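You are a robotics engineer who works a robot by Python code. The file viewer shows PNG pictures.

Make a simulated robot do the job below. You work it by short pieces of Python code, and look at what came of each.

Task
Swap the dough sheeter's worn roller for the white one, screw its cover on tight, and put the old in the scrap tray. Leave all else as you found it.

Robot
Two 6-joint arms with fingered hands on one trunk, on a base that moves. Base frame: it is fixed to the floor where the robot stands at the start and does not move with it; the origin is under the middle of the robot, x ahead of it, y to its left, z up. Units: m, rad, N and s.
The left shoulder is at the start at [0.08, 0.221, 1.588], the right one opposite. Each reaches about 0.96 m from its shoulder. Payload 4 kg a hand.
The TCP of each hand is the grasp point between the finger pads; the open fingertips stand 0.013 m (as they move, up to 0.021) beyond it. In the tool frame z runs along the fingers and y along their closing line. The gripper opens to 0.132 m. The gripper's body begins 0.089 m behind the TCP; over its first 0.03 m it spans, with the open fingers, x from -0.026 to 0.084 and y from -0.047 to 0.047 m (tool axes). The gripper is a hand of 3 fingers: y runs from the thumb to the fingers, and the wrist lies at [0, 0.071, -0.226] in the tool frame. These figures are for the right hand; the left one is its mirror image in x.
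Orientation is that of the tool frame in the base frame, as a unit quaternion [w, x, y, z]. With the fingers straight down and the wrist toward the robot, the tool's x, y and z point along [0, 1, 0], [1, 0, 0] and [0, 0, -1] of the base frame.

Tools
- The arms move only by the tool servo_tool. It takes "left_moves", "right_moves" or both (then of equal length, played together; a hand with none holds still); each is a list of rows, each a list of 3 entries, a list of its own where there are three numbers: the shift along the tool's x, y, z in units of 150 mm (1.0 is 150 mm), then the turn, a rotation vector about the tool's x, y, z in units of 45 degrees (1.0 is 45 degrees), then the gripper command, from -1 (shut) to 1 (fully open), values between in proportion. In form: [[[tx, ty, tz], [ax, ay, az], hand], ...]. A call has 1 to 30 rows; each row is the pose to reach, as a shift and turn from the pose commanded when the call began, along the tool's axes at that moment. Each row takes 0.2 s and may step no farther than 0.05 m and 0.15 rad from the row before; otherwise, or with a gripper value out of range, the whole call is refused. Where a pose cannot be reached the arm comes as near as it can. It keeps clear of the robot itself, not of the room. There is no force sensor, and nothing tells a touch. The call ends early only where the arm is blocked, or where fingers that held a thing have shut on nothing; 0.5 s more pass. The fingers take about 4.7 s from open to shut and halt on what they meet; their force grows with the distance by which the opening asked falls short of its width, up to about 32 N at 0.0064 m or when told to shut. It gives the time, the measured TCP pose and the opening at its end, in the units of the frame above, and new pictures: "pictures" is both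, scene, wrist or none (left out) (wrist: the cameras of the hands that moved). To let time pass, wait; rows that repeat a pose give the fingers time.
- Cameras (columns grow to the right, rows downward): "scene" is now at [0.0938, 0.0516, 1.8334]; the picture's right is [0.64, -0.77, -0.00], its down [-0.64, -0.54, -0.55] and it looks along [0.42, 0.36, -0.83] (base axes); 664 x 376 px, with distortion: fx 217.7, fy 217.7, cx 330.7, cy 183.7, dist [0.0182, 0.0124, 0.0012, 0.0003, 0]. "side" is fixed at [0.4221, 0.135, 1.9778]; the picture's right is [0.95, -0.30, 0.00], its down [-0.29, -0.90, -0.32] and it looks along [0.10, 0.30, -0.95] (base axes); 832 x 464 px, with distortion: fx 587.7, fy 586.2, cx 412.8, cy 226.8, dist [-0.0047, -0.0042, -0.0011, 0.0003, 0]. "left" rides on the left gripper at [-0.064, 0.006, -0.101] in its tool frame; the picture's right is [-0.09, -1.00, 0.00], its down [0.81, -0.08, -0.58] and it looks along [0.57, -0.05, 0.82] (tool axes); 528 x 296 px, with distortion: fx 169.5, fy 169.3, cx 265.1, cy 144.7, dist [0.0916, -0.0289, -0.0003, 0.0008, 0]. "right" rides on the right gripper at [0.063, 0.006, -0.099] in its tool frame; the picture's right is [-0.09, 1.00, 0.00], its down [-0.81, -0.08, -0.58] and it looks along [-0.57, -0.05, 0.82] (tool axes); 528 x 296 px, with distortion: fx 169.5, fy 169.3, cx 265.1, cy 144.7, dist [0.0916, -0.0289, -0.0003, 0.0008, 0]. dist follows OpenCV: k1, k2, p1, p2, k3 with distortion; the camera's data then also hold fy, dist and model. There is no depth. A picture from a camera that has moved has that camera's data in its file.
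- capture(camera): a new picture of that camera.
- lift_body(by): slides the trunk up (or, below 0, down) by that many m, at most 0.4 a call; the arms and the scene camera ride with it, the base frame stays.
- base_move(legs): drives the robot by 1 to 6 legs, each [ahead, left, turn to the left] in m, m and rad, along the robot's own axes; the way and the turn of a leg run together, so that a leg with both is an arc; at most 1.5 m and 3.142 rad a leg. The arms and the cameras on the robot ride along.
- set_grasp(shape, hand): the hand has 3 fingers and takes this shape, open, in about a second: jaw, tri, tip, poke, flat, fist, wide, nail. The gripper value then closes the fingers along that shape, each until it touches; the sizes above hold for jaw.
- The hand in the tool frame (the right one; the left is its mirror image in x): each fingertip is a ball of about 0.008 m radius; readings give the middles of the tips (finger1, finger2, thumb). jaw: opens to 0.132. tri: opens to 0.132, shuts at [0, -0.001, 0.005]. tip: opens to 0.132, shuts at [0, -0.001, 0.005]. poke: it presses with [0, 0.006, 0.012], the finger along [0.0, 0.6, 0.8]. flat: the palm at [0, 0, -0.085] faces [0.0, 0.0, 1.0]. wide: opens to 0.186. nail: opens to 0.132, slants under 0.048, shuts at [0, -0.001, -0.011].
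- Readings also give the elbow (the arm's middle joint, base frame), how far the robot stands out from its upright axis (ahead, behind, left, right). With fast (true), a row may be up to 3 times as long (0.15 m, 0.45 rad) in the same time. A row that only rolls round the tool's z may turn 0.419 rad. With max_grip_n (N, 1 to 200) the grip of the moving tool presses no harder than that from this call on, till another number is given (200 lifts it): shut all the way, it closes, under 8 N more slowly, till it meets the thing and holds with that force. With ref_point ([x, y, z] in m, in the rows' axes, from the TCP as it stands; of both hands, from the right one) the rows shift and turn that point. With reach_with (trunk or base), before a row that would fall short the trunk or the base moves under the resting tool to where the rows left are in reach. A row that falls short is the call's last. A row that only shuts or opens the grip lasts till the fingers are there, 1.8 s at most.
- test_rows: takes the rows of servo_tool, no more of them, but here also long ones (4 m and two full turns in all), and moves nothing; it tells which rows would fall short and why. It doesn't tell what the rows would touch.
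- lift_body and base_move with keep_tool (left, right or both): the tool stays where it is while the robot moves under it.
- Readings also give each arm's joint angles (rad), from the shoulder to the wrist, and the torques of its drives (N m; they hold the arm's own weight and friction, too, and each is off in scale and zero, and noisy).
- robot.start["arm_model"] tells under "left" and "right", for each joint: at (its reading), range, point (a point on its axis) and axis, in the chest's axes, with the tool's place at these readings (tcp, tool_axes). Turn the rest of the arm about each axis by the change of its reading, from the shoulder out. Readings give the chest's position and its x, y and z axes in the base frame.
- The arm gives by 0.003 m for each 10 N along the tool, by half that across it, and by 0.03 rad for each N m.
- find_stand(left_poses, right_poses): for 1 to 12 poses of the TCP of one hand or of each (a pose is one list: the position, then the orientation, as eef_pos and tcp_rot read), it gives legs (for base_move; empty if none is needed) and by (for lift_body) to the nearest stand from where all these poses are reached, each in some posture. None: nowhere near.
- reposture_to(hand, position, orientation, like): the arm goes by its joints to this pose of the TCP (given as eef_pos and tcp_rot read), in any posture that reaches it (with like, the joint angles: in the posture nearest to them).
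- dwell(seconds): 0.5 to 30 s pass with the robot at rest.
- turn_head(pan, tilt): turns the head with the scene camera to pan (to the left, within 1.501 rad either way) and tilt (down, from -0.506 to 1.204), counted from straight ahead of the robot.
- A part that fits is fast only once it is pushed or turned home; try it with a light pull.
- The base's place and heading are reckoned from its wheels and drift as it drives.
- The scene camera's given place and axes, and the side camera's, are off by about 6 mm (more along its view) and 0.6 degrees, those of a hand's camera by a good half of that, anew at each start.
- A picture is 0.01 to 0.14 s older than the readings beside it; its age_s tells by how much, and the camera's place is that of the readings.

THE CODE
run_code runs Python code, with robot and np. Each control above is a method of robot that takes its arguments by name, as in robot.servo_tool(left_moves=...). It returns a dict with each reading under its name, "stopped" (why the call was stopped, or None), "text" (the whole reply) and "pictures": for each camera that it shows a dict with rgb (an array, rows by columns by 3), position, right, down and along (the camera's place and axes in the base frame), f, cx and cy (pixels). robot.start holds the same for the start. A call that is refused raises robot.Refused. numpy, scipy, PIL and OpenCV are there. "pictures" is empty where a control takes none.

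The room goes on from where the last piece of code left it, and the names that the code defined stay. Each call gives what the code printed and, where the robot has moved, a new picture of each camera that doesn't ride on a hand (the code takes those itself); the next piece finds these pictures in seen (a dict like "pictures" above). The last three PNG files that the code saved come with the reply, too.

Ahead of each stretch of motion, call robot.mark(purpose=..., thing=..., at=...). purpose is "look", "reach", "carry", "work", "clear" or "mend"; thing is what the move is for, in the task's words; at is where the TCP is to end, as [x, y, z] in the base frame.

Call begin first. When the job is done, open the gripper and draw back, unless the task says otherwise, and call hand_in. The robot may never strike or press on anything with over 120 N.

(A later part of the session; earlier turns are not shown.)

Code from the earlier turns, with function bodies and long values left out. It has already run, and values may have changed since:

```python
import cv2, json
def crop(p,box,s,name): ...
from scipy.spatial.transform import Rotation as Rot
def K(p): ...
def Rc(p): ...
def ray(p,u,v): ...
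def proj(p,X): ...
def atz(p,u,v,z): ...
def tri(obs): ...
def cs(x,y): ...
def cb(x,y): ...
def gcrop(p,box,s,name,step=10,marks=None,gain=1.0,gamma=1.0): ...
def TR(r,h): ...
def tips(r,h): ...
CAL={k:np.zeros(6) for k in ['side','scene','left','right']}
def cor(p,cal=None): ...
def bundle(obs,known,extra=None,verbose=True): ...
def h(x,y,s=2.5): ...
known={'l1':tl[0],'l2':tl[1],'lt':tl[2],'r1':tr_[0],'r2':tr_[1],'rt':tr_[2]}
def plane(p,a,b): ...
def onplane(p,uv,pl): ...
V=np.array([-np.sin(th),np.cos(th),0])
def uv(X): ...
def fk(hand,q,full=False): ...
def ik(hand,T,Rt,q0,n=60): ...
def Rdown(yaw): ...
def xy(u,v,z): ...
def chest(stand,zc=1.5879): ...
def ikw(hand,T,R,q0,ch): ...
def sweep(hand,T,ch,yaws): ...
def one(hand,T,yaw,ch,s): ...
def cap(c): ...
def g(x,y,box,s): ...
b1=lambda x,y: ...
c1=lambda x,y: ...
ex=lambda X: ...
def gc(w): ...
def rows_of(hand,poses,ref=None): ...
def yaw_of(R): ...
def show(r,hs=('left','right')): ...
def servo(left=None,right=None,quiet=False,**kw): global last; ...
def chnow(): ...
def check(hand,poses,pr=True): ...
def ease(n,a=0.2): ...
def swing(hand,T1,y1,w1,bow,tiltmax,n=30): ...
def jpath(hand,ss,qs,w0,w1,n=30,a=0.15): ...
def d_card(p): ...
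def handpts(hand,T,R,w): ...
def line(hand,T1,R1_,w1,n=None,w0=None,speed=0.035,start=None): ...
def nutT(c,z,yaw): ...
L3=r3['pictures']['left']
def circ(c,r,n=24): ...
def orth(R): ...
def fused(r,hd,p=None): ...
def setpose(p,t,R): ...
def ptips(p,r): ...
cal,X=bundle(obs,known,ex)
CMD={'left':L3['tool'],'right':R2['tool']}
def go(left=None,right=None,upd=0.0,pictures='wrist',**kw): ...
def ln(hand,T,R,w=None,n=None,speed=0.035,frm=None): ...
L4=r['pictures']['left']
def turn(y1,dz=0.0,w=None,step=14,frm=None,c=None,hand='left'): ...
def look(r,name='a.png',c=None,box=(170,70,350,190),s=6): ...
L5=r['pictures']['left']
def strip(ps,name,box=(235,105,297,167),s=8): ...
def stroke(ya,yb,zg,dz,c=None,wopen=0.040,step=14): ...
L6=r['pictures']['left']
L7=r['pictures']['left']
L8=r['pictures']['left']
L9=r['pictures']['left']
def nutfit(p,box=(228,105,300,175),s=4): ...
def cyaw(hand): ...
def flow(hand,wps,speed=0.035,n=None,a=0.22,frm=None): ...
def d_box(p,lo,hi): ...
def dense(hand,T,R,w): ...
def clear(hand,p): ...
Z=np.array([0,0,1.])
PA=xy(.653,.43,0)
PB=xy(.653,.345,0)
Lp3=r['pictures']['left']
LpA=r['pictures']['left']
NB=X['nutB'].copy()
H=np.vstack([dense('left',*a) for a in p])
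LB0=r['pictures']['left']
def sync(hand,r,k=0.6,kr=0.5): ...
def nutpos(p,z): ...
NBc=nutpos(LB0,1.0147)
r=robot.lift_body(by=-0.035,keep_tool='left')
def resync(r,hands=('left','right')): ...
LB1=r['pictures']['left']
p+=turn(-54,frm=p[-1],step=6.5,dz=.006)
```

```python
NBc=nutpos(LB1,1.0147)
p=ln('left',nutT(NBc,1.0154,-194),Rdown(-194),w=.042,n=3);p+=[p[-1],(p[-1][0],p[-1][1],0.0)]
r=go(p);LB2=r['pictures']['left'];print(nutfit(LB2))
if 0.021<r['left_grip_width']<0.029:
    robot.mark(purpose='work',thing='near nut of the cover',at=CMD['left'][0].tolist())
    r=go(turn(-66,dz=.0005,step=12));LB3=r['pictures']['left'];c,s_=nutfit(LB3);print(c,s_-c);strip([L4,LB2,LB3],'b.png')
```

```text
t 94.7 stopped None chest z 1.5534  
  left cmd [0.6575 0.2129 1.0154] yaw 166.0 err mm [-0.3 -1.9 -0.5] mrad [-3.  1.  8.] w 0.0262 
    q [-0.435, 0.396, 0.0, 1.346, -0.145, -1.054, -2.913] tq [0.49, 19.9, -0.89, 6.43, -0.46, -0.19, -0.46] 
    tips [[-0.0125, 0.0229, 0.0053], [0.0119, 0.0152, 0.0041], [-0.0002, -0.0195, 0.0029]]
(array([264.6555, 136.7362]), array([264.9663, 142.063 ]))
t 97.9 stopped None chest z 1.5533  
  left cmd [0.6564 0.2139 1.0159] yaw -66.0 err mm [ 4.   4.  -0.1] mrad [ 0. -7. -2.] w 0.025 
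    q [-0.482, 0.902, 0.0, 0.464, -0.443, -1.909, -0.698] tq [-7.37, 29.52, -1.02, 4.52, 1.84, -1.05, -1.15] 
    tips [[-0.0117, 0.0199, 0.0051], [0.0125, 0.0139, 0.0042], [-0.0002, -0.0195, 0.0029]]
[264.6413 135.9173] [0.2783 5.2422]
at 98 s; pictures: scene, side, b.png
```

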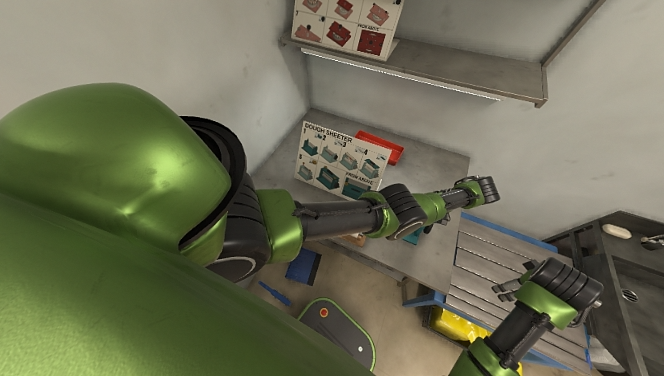

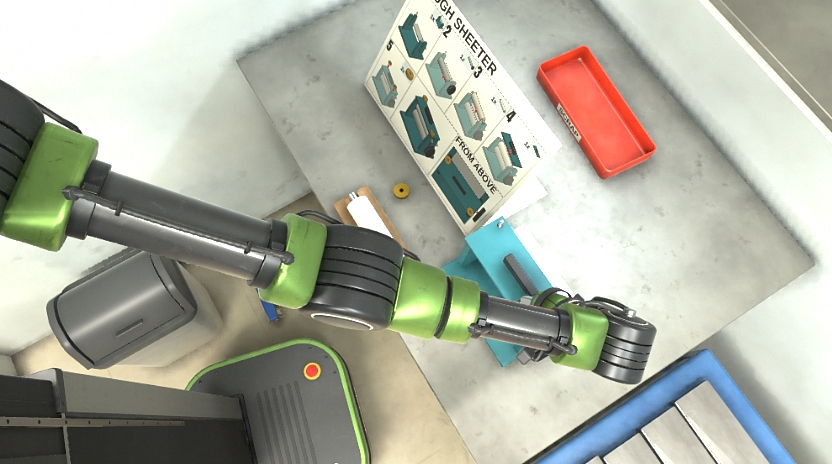

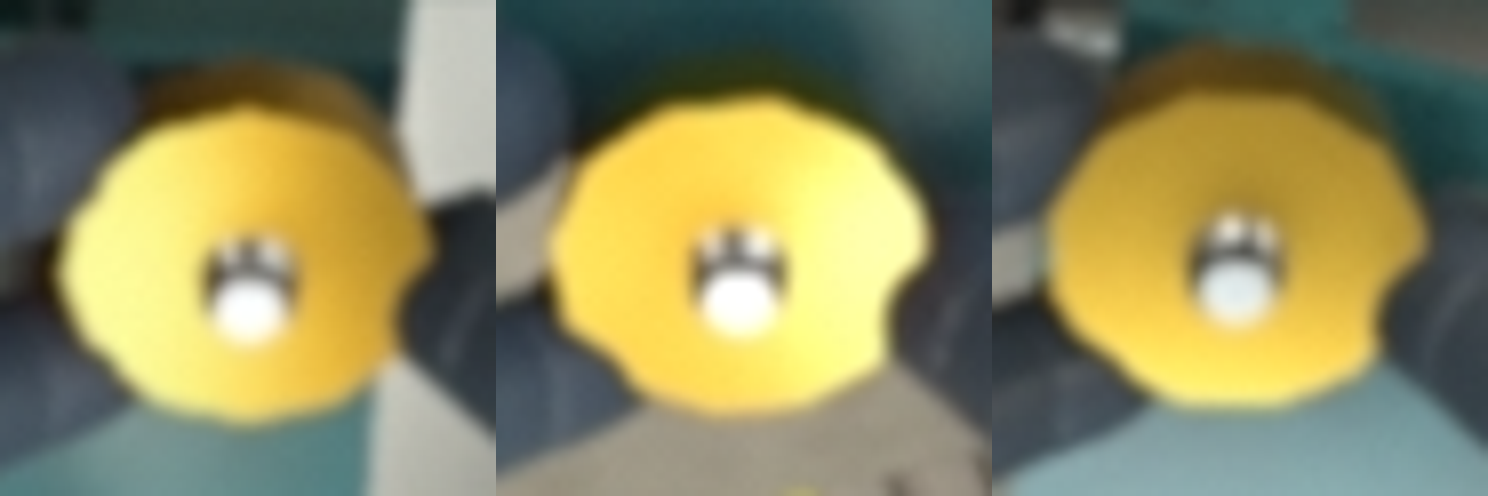

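```python
r=go([(CMD['left'][0],CMD['left'][1],0.040)]);LB4=r['pictures']['left'];c,s_=nutfit(LB4);print(c,s_-c)
for p in (LB1,LB2,LB3,LB4): x=nutpos(p,1.0147);print(x,p['tool'][0],p['tool'][1].T@(x-p['tool'][0]))
for i,p in enumerate((L3,L4,L5,L6,L7,L8,L9)): x=nutpos(p,1.0147+max(0,i-1)*.00042);print(x,p['tool'][0],p['tool'][1].T@(x-p['tool'][0]))
strip([L5,LB3,LB4],'b.png');look(r,c=NBc)
```

```text
t 99.5 stopped None chest z 1.5532  
  left cmd [0.6564 0.2139 1.0159] yaw -66.0 err mm [-1.4 -0.8  1. ] mrad [-0. -1. -3.] w 0.0413 
    q [-0.485, 0.904, 0.0, 0.461, -0.436, -1.913, -0.698] tq [-0.91, 28.58, -1.23, 4.71, -0.17, -0.32, 0.03] 
    tips [[-0.0121, 0.0285, 0.0052], [0.0117, 0.0277, 0.0046], [0.0005, -0.0313, 0.0035]]
[267.4311 141.3283] [-0.0094  5.1309]
[0.6567 0.2131 1.0147] [0.6562 0.2138 1.033 ] [ 0.0005 -0.0006  0.0183]
[0.6566 0.2136 1.0147] [0.6573 0.212  1.0152] [-0.0014  0.0011  0.0005]
[0.6593 0.2162 1.0147] [0.6603 0.2179 1.0158] [-0.0017  0.0011  0.0011]
[0.6579 0.2159 1.0147] [0.6557 0.2135 1.0164] [ 0.003  -0.0013  0.0017]
[0.662  0.4111 1.0147] [0.6622 0.411  1.0289] [-0.0002  0.0002  0.0142]
[0.6621 0.4109 1.0147] [0.6627 0.4101 1.0152] [-0.0008  0.0005  0.0004]
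[0.6618 0.4125 1.0151] [0.6622 0.4132 1.015 ] [-0.0007  0.0003 -0.0002]
[0.6628 0.4123 1.0155] [0.6617 0.4118 1.0167] [0.0012 0.0003 0.0012]
[0.6632 0.4129 1.016 ] [0.662  0.4136 1.017 ] [0.0005 0.0014 0.001 ]
[0.6627 0.4127 1.0164] [0.6633 0.4142 1.0168] [-0.0013  0.0007  0.0005]
[0.6622 0.4129 1.0168] [0.6602 0.4129 1.0166] [ 0.0016  0.0013 -0.0002]
at 99 s; pictures: scene, side, b.png, a.png
```

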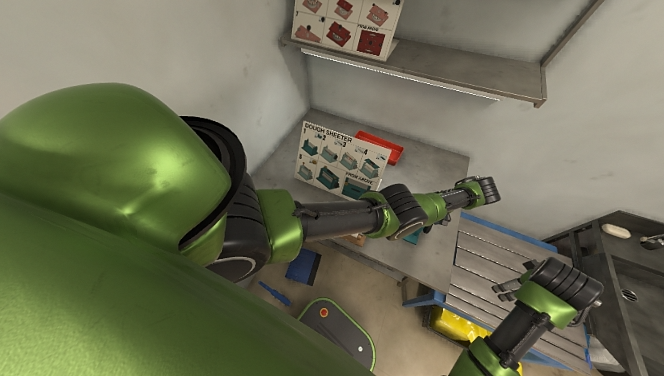

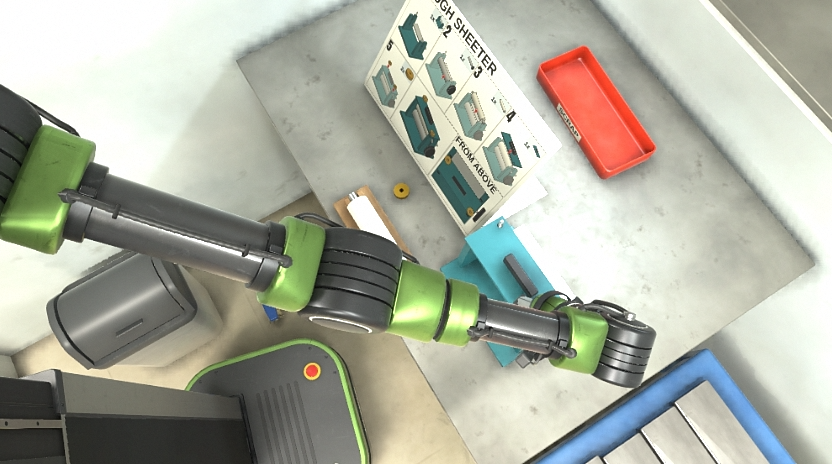

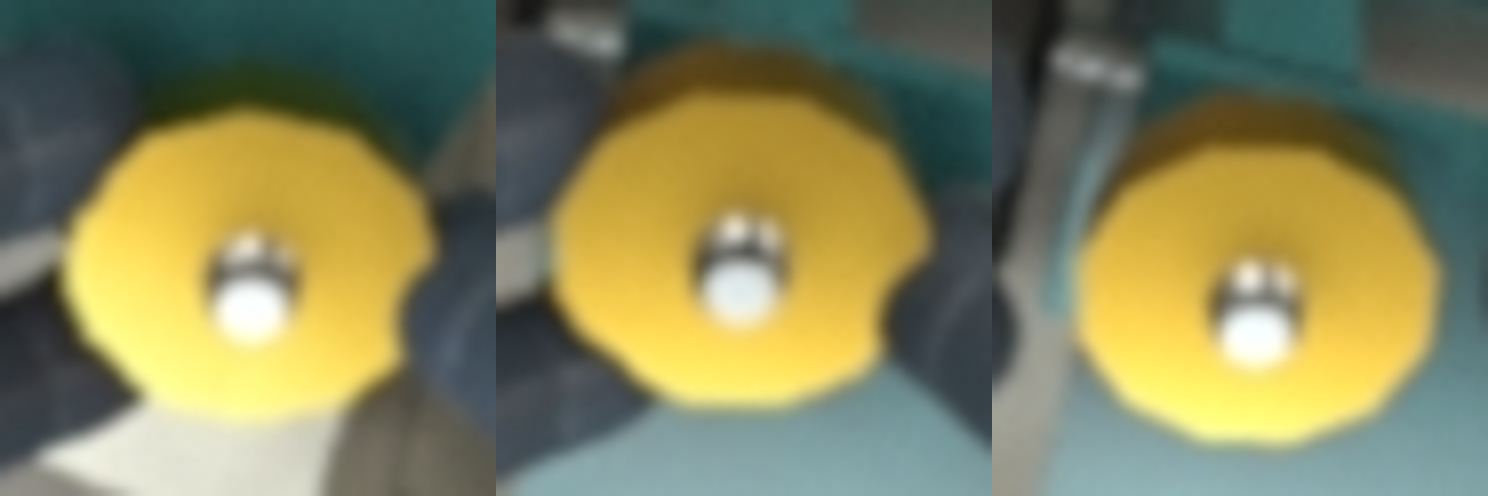

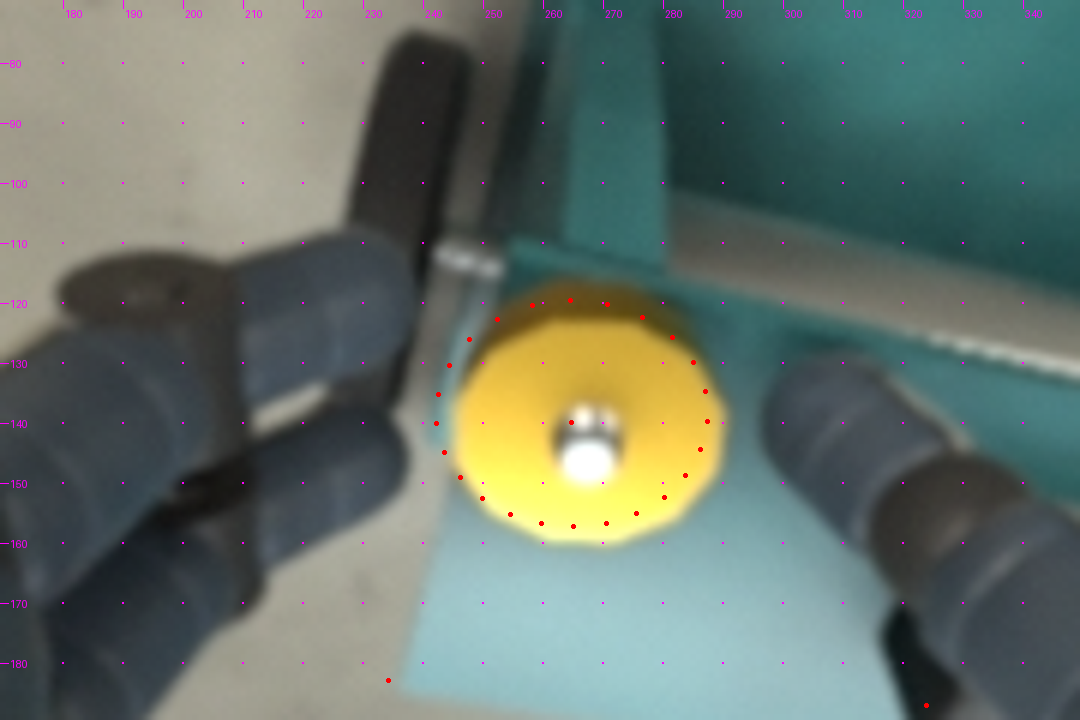

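```python
CAL['left']=CAL['left']+np.array([0,0,0,0,0.0009,-0.0013])
for k in X:
    if k not in known: X[k]=X[k]+[0,0,0.0015]
ZT=1.0163;NBc=np.array([0.6572,0.2150,ZT])
r=go(stroke(-194,-66,1.017,0.0005,c=NBc,step=16));psB=[LB4,r['pictures']['left']];nB=2;c,s_=nutfit(psB[-1]);print(c,s_-c);strip([LB3]+psB,'b.png')
```

```text
t 105.2 stopped None chest z 1.5525  
  left cmd [0.6569 0.2157 1.0175] yaw -66.0 err mm [-0.2  0.2 -0.7] mrad [-1.  1. -5.] w 0.0244 
    q [-0.482, 0.894, 0.0, 0.483, -0.442, -1.92, -0.71] tq [-0.8, 32.42, -0.95, 6.26, -0.06, -0.15, 0.25] 
    tips [[-0.0123, 0.019, 0.0043], [0.0129, 0.0168, 0.0055], [0.0, -0.0193, 0.0029]]
[263.716  139.8732] [0.203  4.6616]
at 105 s; pictures: scene, side, b.png
```

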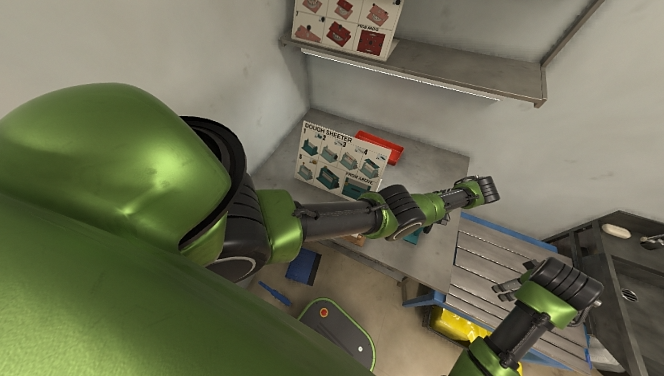

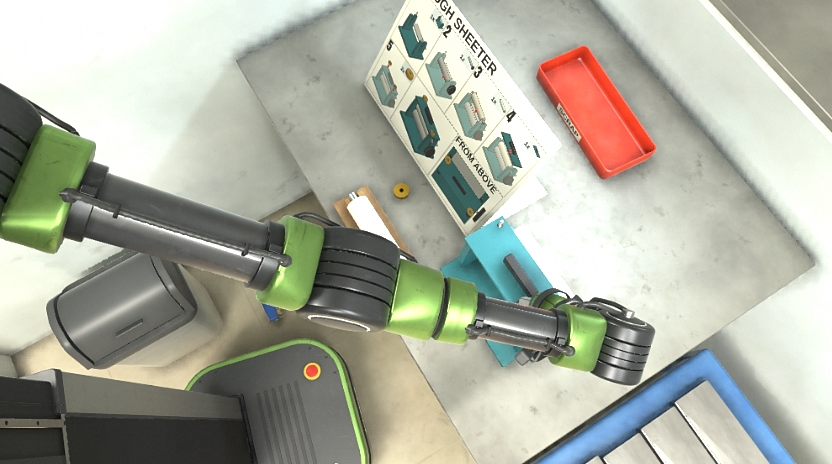

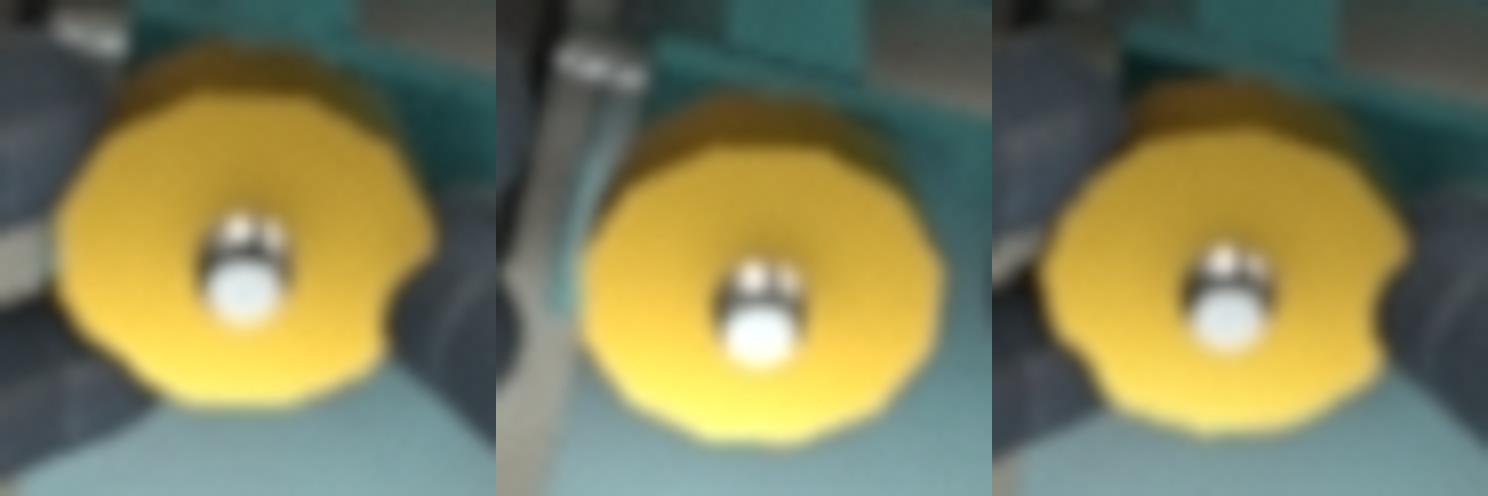

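```python
prev=(s_-c)[1]
while nB<10:
    r=go(stroke(-194,-66,1.0164+0.00044*nB,0.0007 if nB<7 else 0.0025,c=NBc,step=18));nB+=1;psB.append(r['pictures']['left'])
    c,s_=nutfit(psB[-1]);d=(s_-c)[1];print('STROKE',nB,c,s_-c)
    if prev-d>0.8 or r['stopped'] or not 0.021<r['left_grip_width']<0.029: break
    prev=d
strip(psB[-3:],'b.png')
```

```text
t 111.9 stopped None chest z 1.5525  
  left cmd [0.6569 0.2157 1.018 ] yaw -66.0 err mm [ 1.  -0.5 -0.3] mrad [-1. -3.  1.] w 0.0261 
    q [-0.482, 0.888, 0.0, 0.497, -0.442, -1.929, -0.705] tq [-1.86, 30.37, -1.04, 6.28, 0.2, -0.88, -0.18] 
    tips [[-0.012, 0.0184, 0.0042], [0.0124, 0.0153, 0.0039], [0.0005, -0.0195, 0.0014]]
STROKE 3 [265.0969 138.689 ] [0.0633 4.1667]
t 118.6 stopped None chest z 1.5538  
  left cmd [0.6569 0.2157 1.0184] yaw -66.0 err mm [-2.4 -1.3  0.4] mrad [ 1. -2. -4.] w 0.0261 
    q [-0.483, 0.89, 0.0, 0.492, -0.443, -1.925, -0.709] tq [2.59, 34.4, -1.06, 7.56, -1.06, 0.19, 0.93] 
    tips [[-0.0122, 0.0159, 0.0041], [0.0119, 0.0178, 0.0043], [0.0005, -0.0195, 0.0014]]
STROKE 4 [265.0781 141.725 ] [0.1432 3.9919]
t 125.3 stopped None chest z 1.5517  
  left cmd [0.6569 0.2157 1.0189] yaw -66.0 err mm [-1.2 -1.  -0.7] mrad [ 3.  1. -2.] w 0.0243 
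    q [-0.483, 0.895, 0.0, 0.482, -0.442, -1.925, -0.707] tq [-0.12, 33.64, -1.16, 7.09, -0.45, 0.28, 0.69] 
    tips [[-0.0114, 0.0165, 0.0048], [0.0124, 0.0185, 0.004], [0.001, -0.0196, 0.003]]
STROKE 5 [264.0149 141.6475] [0.3299 3.5825]
t 131.9 stopped None chest z 1.554  
  left cmd [0.6569 0.2157 1.0193] yaw -66.0 err mm [-1.1 -0.7 -0.7] mrad [ 2. -6. -1.] w 0.0237 
    q [-0.485, 0.88, 0.0, 0.515, -0.447, -1.936, -0.71] tq [0.81, 35.34, -0.88, 7.85, -0.77, -0.08, 0.5] 
    tips [[-0.0114, 0.0165, 0.0048], [0.0124, 0.0177, 0.0054], [0.001, -0.0196, 0.003]]
STROKE 6 [264.3291 141.5442] [0.3747 3.2154]
t 138.6 stopped None chest z 1.5541  
  left cmd [0.6569 0.2157 1.0197] yaw -66.0 err mm [-0.6 -1.  -1.5] mrad [-3. -2. -2.] w 0.0236 
    q [-0.48, 0.885, 0.0, 0.506, -0.442, -1.932, -0.714] tq [-0.1, 33.56, -1.02, 6.7, -0.31, -0.05, 0.41] 
    tips [[-0.0122, 0.0184, 0.0049], [0.0115, 0.0168, 0.0045], [0.001, -0.0196, 0.003]]
STROKE 7 [263.8682 140.3831] [0.1977 2.7962]
t 145.3 stopped None chest z 1.5524  
  left cmd [0.6569 0.2157 1.022 ] yaw -66.0 err mm [-0.7 -1.5 -1.4] mrad [-3. -2. -4.] w 0.0258 
    q [-0.483, 0.874, 0.0, 0.531, -0.443, -1.944, -0.719] tq [0.04, 37.64, -0.78, 8.2, -0.58, -0.46, 0.4] 
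    tips [[-0.0122, 0.0184, 0.0049], [0.0115, 0.0168, 0.0045], [0.0, -0.0204, 0.0016]]
STROKE 8 [265.0524 140.3081] [0.2334 2.6329]
t 152.0 stopped None chest z 1.5526  
  left cmd [0.6569 0.2157 1.0224] yaw -66.0 err mm [ 0.4 -0.6 -0.9] mrad [ 1. -2.  1.] w 0.0244 
    q [-0.482, 0.88, 0.0, 0.527, -0.445, -1.948, -0.717] tq [-0.28, 30.18, -1.11, 5.83, -0.18, -0.64, 0.07] 
    tips [[-0.0122, 0.0184, 0.0049], [0.0118, 0.0159, 0.0044], [-0.0005, -0.0198, 0.0029]]
STROKE 9 [265.2737 139.0047] [-0.1885  1.1997]
at 152 s; pictures: scene, side, b.png
```

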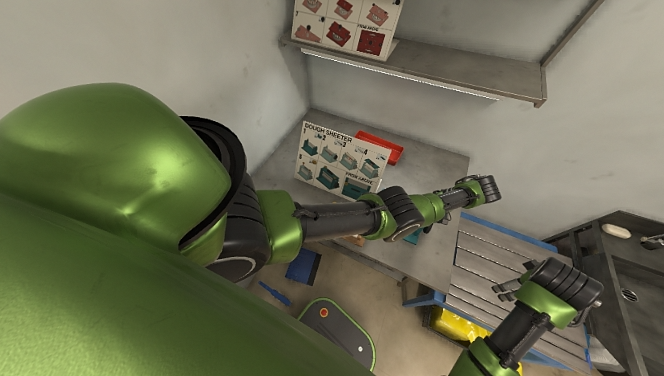

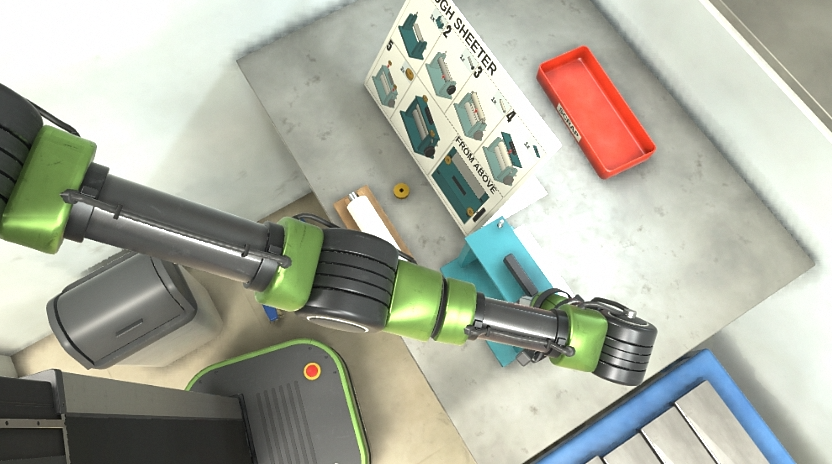

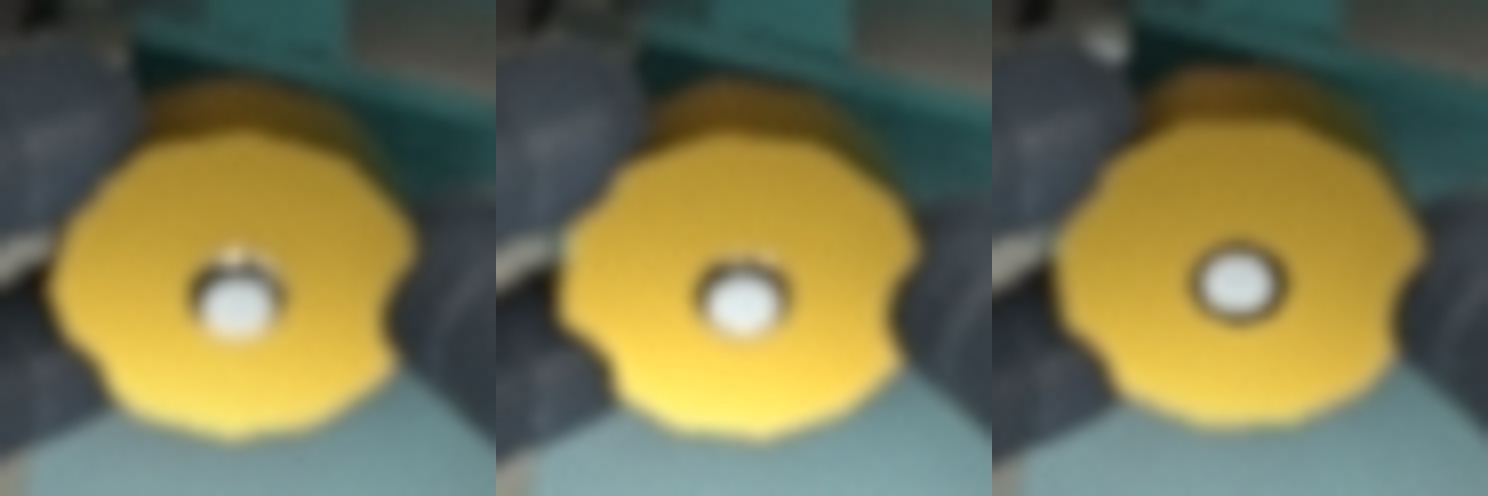

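```python
LB_free=psB[-1];B_free=(CMD['left'][0].copy(),CMD['left'][1].copy());z0=CMD['left'][0][2]
robot.mark(purpose='carry',thing='near nut of the cover',at=(PB+Z*.875).tolist())
p=[(nutT(NBc,z0+dz,y),Rdown(y),0.0) for dz,y in((.002,-66.5),(.005,-68),(.009,-70),(.013,-73),(.018,-76),(.024,-80),(.030,-84))];check('left',p,False)
r=go(p);LB_up=r['pictures']['left'];c=nutfit(LB_up)[0];print(c);look(r,c=NBc)
if abs(c[1]-139)<2 and not r['stopped']:
    p=flow('left',[(xy(.66,.09,1.07),-98,0),(xy(.62,.33,1.05),-118,0),(PB+Z*.94,-120,0),(PB+Z*.882,-120,0)],speed=.045);clear('left',p)
    H=np.vstack([dense('left',*a) for a in p]);print('handle',d_box(H,(.708,.10,1),(.724,.18,1.024)).min())
    t=robot.test_rows(left_moves=rows_of('left',p,CMD['left']))['text'];print(t[:100])
    if t.startswith('every'): r=go(p);Lq=r['pictures']['left'];gcrop(Lq,(0,0,528,296),2.5,'b.png',step=20)
```

```text
t 154.8 stopped None chest z 1.5526  
  left cmd [0.6571 0.2158 1.0524] yaw -84.0 err mm [-0.7  0.3 -0.4] mrad [ 2. -6. -2.] w 0.0244 
    q [-0.506, 0.752, 0.0, 0.855, -0.614, -1.97, -1.1] tq [-0.24, 28.75, -0.99, 6.78, -0.4, -0.36, 0.18] 
    tips [[-0.0122, 0.0184, 0.0049], [0.0119, 0.0162, 0.004], [0.0002, -0.0197, 0.0031]]
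[267.0038 141.8764]
at 155 s; pictures: scene, side, a.png
```

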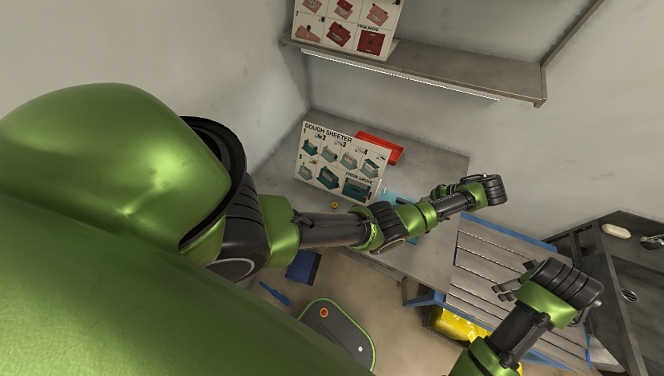

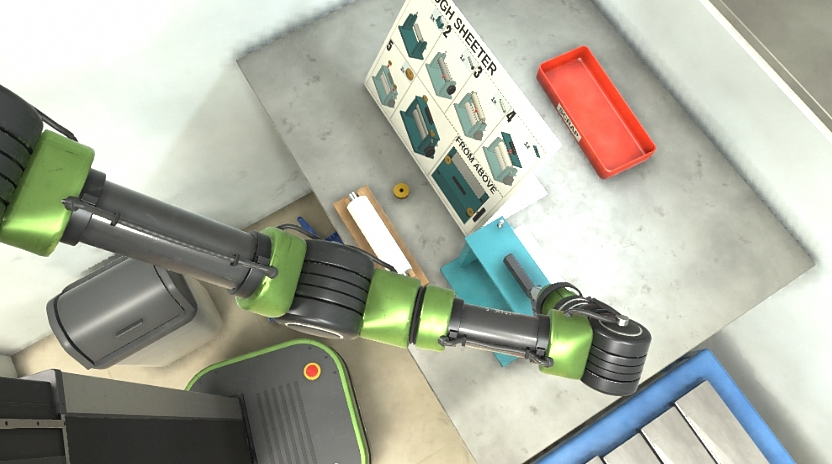

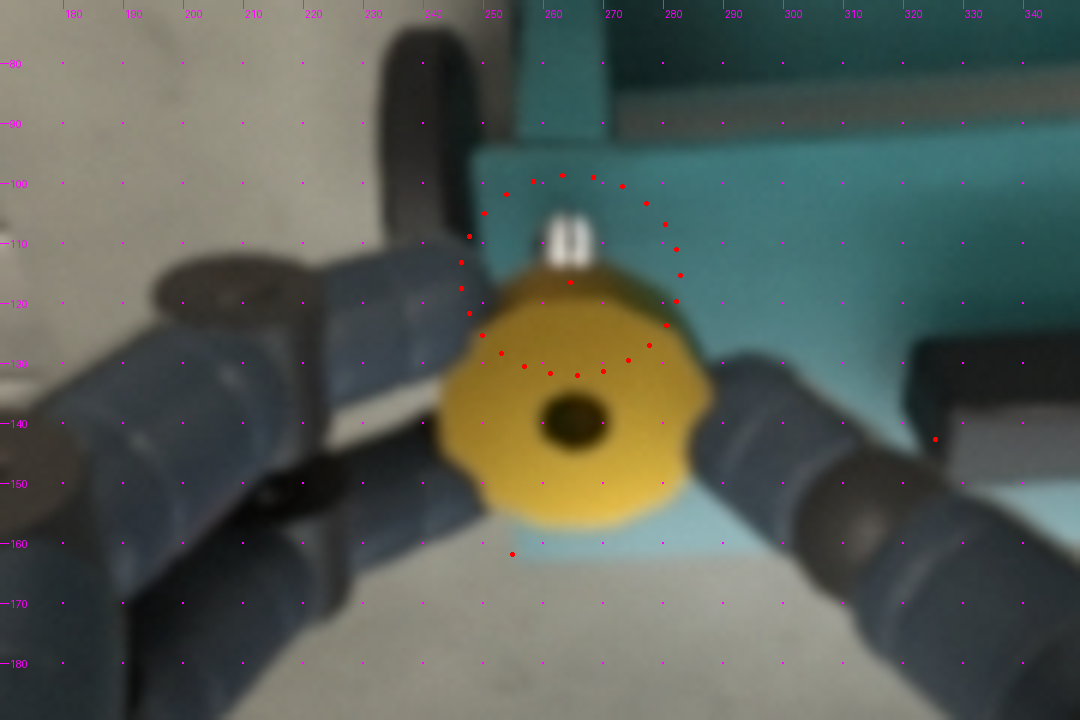

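```python
p=flow('left',[(xy(.66,.09,1.07),-98,0),(xy(.62,.33,1.05),-118,0),(PB+Z*.94,-120,0),(PB+Z*.880,-120,0)],speed=.045);clear('left',p)
H=np.vstack([dense('left',*a) for a in p]);print('handle',d_box(H,(.708,.10,1),(.724,.18,1.024)).min())
t=robot.test_rows(left_moves=rows_of('left',p,CMD['left']))['text'];print(t[:100])
if t.startswith('every') and d_box(H,(.676,.032,.86),(.756,.249,1.003)).min()>.012: r=go(p);Lq=r['pictures']['left'];gcrop(Lq,(0,0,528,296),2.5,'b.png',step=20)
```

```text
rows 13 card 0.014 sheeter 0.040 cradle 0.020
handle 0.02273332920900146
every row is in reach
left fingertips at the last pose, as now bent (base frame): [[0.529, 0.485, 0.
t 158.5 stopped None chest z 1.5522  
  left cmd [0.5484 0.4946 0.88  ] yaw -120.0 err mm [0.8 2.1 0.7] mrad [ 3. -4.  1.] w 0.0244 
    q [-0.038, 0.068, 0.0, 1.395, -0.667, -1.178, -1.88] tq [-1.23, 14.59, -1.08, 6.92, -0.51, -0.07, 0.23] 
    tips [[-0.0118, 0.0173, 0.0046], [0.0122, 0.0149, 0.0044], [-0.0006, -0.022, 0.0041]]
at 159 s; pictures: scene, side, b.png
```

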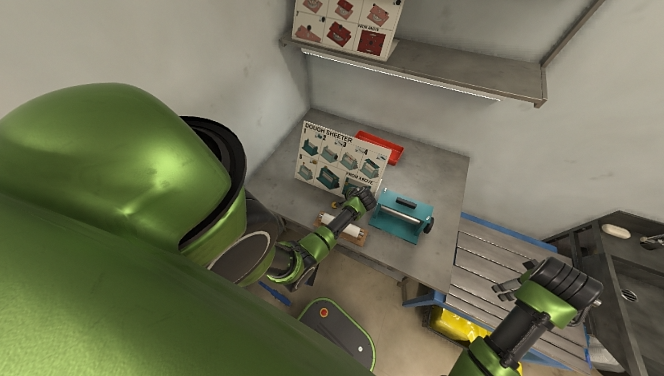

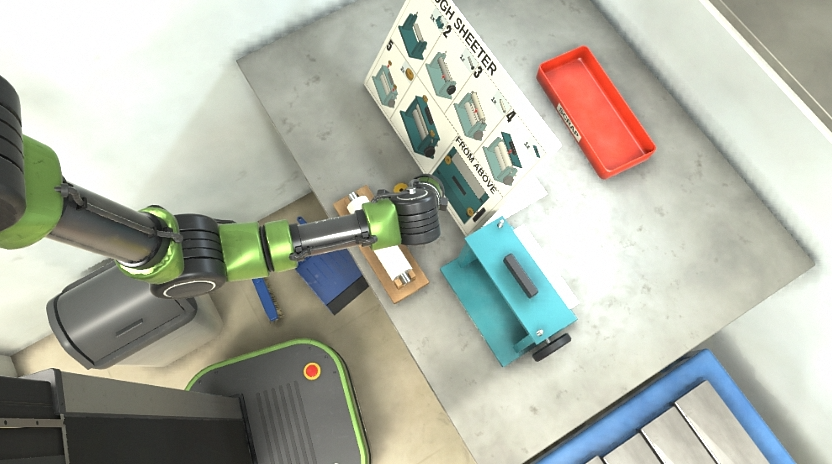

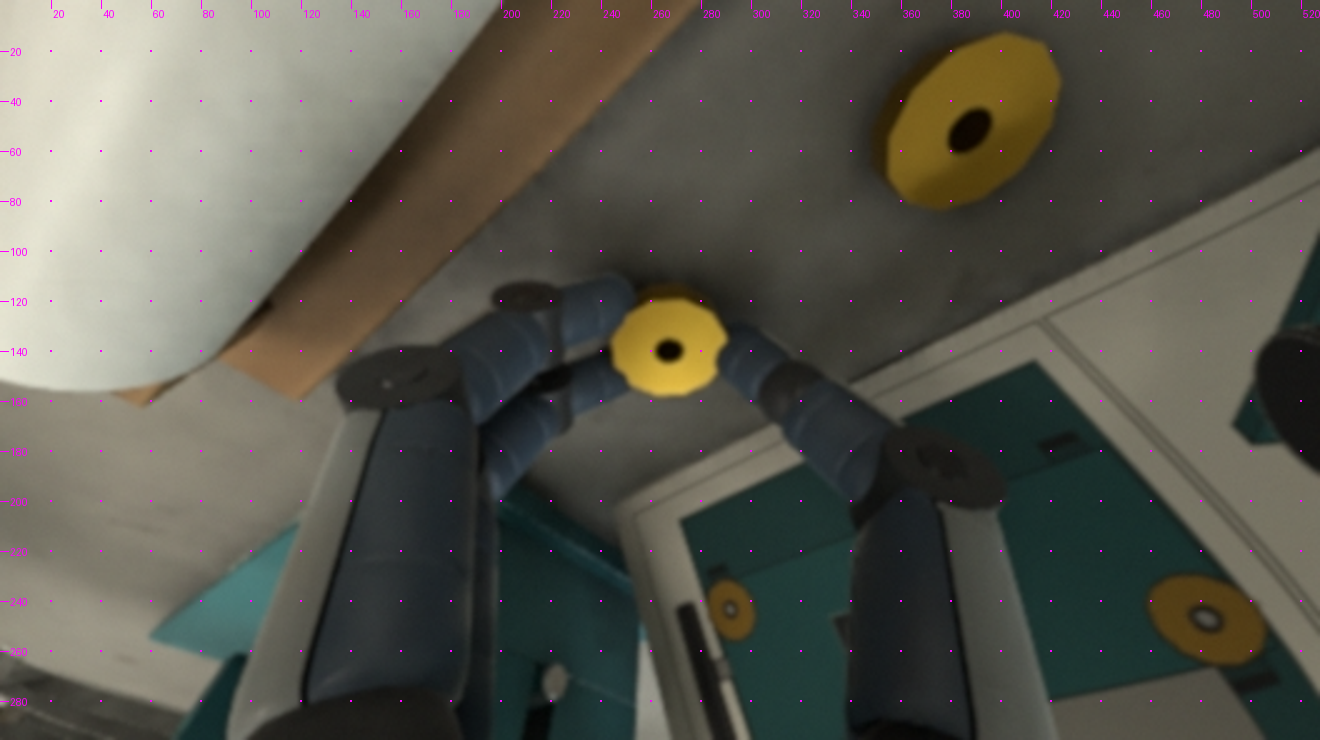

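```python
p=ln('left',PB+Z*.8748,Rdown(-120),n=2);r=go(p)
robot.mark(purpose='clear',thing='near nut of the cover',at=(PB+Z*.8748).tolist())
r=go([(p[-1][0],p[-1][1],0.042)]);LpB=r['pictures']['left'];PBcmd=CMD['left'];strip([Lq,LpB],'b.png',box=(215,85,315,175),s=6)
sync('left',r,.6,.4)
SA=np.array([0.6617,0.4121,ZT]);SB=np.array([0.6568,0.2144,ZT]);HC=(SA+SB)/2;HC[2]=0
robot.mark(purpose='reach',thing='cover',at=(HC+Z*1.019).tolist())
p=flow('left',[(CMD['left'][0]+Z*.08,-120,.042),(xy(.65,.32,1.08),-138,.042),(HC+Z*1.09+V*.015,-165.8,.036),(HC+Z*1.05,-165.8,.036)],speed=.045);clear('left',p)
H=np.vstack([dense('left',*a) for a in p]);print('handle',d_box(H,(.708,.10,1),(.724,.18,1.024)).min(),'studA',d_box(H,(.738,.232,1),(.746,.24,1.023)).min())
if r['left_grip_width']>.038 and d_box(H,(.676,.032,.86),(.756,.249,1.003)).min()>.012:
    r=go(p);sync('left',r,.7,.4);LH=r['pictures']['left']
    gcrop(LH,(160,20,380,240),5,'a.png',marks=proj(cor(LH),np.vstack([SA,SB,X['covNL'],X['covFR'],X['hL'],X['hR'],HC+Z*1.024])),gain=1.2)
```

```text
t 159.3 stopped None chest z 1.5522  
  left cmd [0.5484 0.4946 0.8748] yaw -120.0 err mm [-0.   1.7  0. ] mrad [ 1. -4.  1.] w 0.0244 
    q [-0.042, 0.073, 0.0, 1.372, -0.674, -1.164, -1.866] tq [-0.04, 13.36, -1.34, 6.68, -0.47, 0.06, 0.21] 
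    tips [[-0.0118, 0.0173, 0.0046], [0.0122, 0.0149, 0.0044], [-0.0006, -0.022, 0.0041]]
t 160.5 stopped None chest z 1.5522  
  left cmd [0.5484 0.4946 0.8748] yaw -120.0 err mm [-0.2  1.7 -0. ] mrad [ 1. -4.  1.] w 0.0426 
    q [-0.042, 0.072, 0.0, 1.372, -0.674, -1.164, -1.866] tq [-0.68, 13.59, -1.04, 6.13, -0.41, 0.04, 0.16] 
    tips [[-0.0126, 0.0279, 0.0051], [0.0123, 0.0286, 0.0046], [-0.0001, -0.0297, 0.0041]]
rows 12 card 0.009 sheeter 0.036 cradle 0.020
handle 0.013000000000000123 studA 0.04887409574804709
t 163.4 stopped None chest z 1.5522  
  left cmd [0.6593 0.3133 1.05  ] yaw -165.8 err mm [ 0.9 -0.9  0.3] mrad [ 2. -1. -1.] w 0.0339 
    q [-0.316, 0.349, 0.0, 1.518, -0.37, -1.269, -2.578] tq [-0.61, 20.74, -1.06, 7.04, -0.3, 0.27, 0.23] 
    tips [[-0.012, 0.0267, 0.0059], [0.0119, 0.0261, 0.0058], [0.0002, -0.0267, 0.0048]]
at 163 s; pictures: scene, side, b.png, a.png
```

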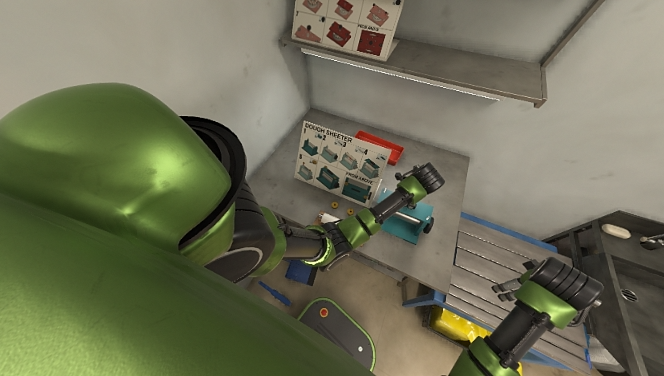

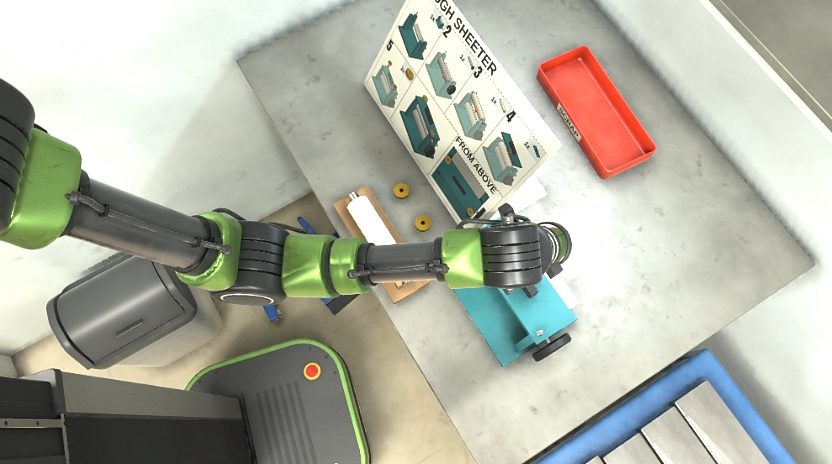

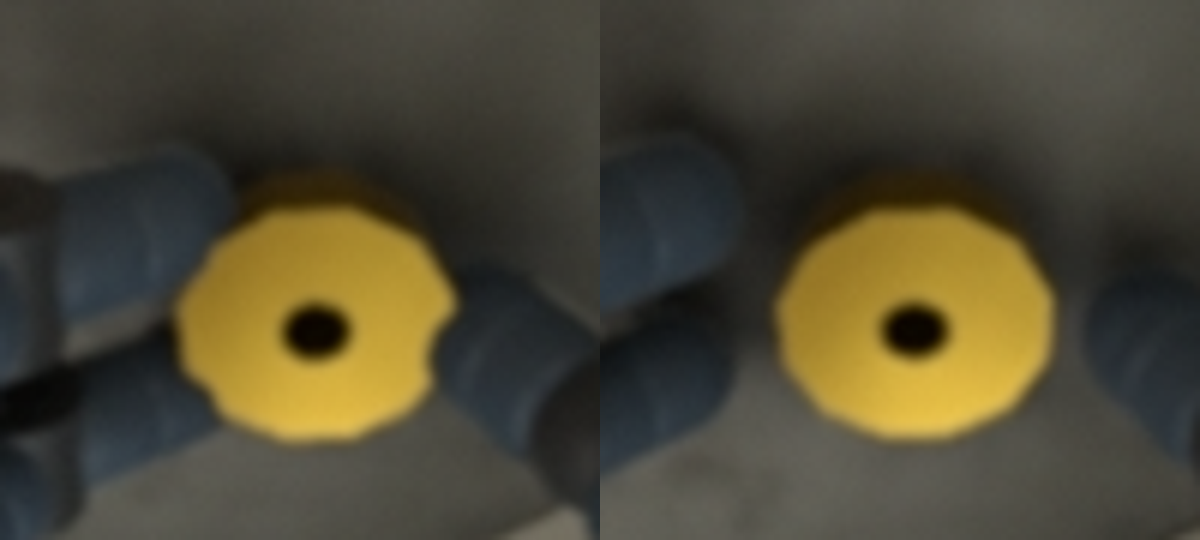

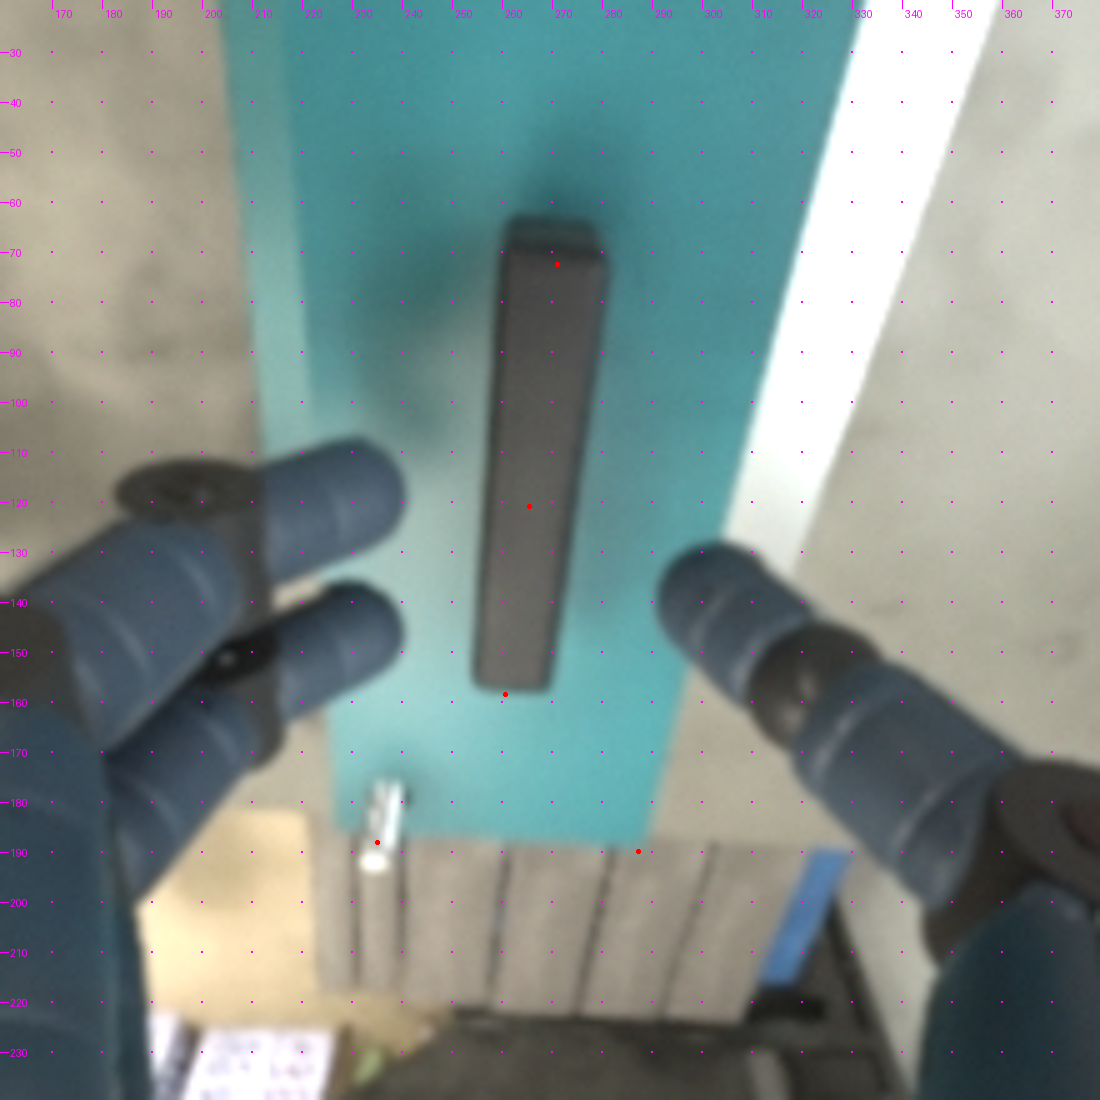

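```python
q=cor(LH);f=lambda x,y,z:uv(atz(q,*g(x,y,(160,20),5),z))
for n,a,b,z in(('handle',(555,255),(512,690),1.024),('front',(283,0),(333,833),1.0023),('back',(862,0),(646,846),1.0023)):
    A_,B_=f(*a,z),f(*b,z);print(n,A_,B_,np.degrees(np.arctan2(B_[0]-A_[0],A_[1]-B_[1])))
print(uv(HC),uv(CMD['left'][0]))
```

```text
handle [0.7157 0.1805 1.024 ] [0.7163 0.1024 1.024 ] 0.44835798202746263
front [0.6762 0.2037 1.0023] [0.6759 0.0328 1.0023] -0.12911518569869876
back [0.7547 0.2108 1.0023] [0.7567 0.0352 1.0023] 0.63756439386455
[0.7159 0.142  0.    ] [0.7164 0.1412 1.0502]
at 163 s; pictures: none, as the robot has not moved
```

```python
YC=-165.5;TC=xy(.7154,.1417,1.019)
p=ln('left',TC,Rdown(YC),w=.028,n=3);p+=[p[-1],(p[-1][0],p[-1][1],0.0)]
r=go(p);LH1=r['pictures']['left']
gcrop(LH1,(160,20,380,240),5,'a.png',marks=proj(cor(LH1),np.vstack([SA,SB,X['covNL'],X['covFR'],X['hL'],X['hR'],HC+Z*1.024])),gain=1.2)
```

```text
t 166.0 stopped None chest z 1.5526  
  left cmd [0.6588 0.3129 1.019 ] yaw -165.5 err mm [-1.4 -1.3  0.2] mrad [-0.  1. -4.] w 0.0108 
    q [-0.316, 0.333, 0.0, 1.45, -0.38, -1.19, -2.545] tq [-0.74, 21.26, -1.08, 7.49, -0.29, 0.25, 0.11] 
    tips [[-0.0124, 0.0136, 0.0053], [0.0124, 0.0127, 0.0043], [0.0002, -0.0124, 0.0033]]
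at 166 s; pictures: scene, side, a.png
```

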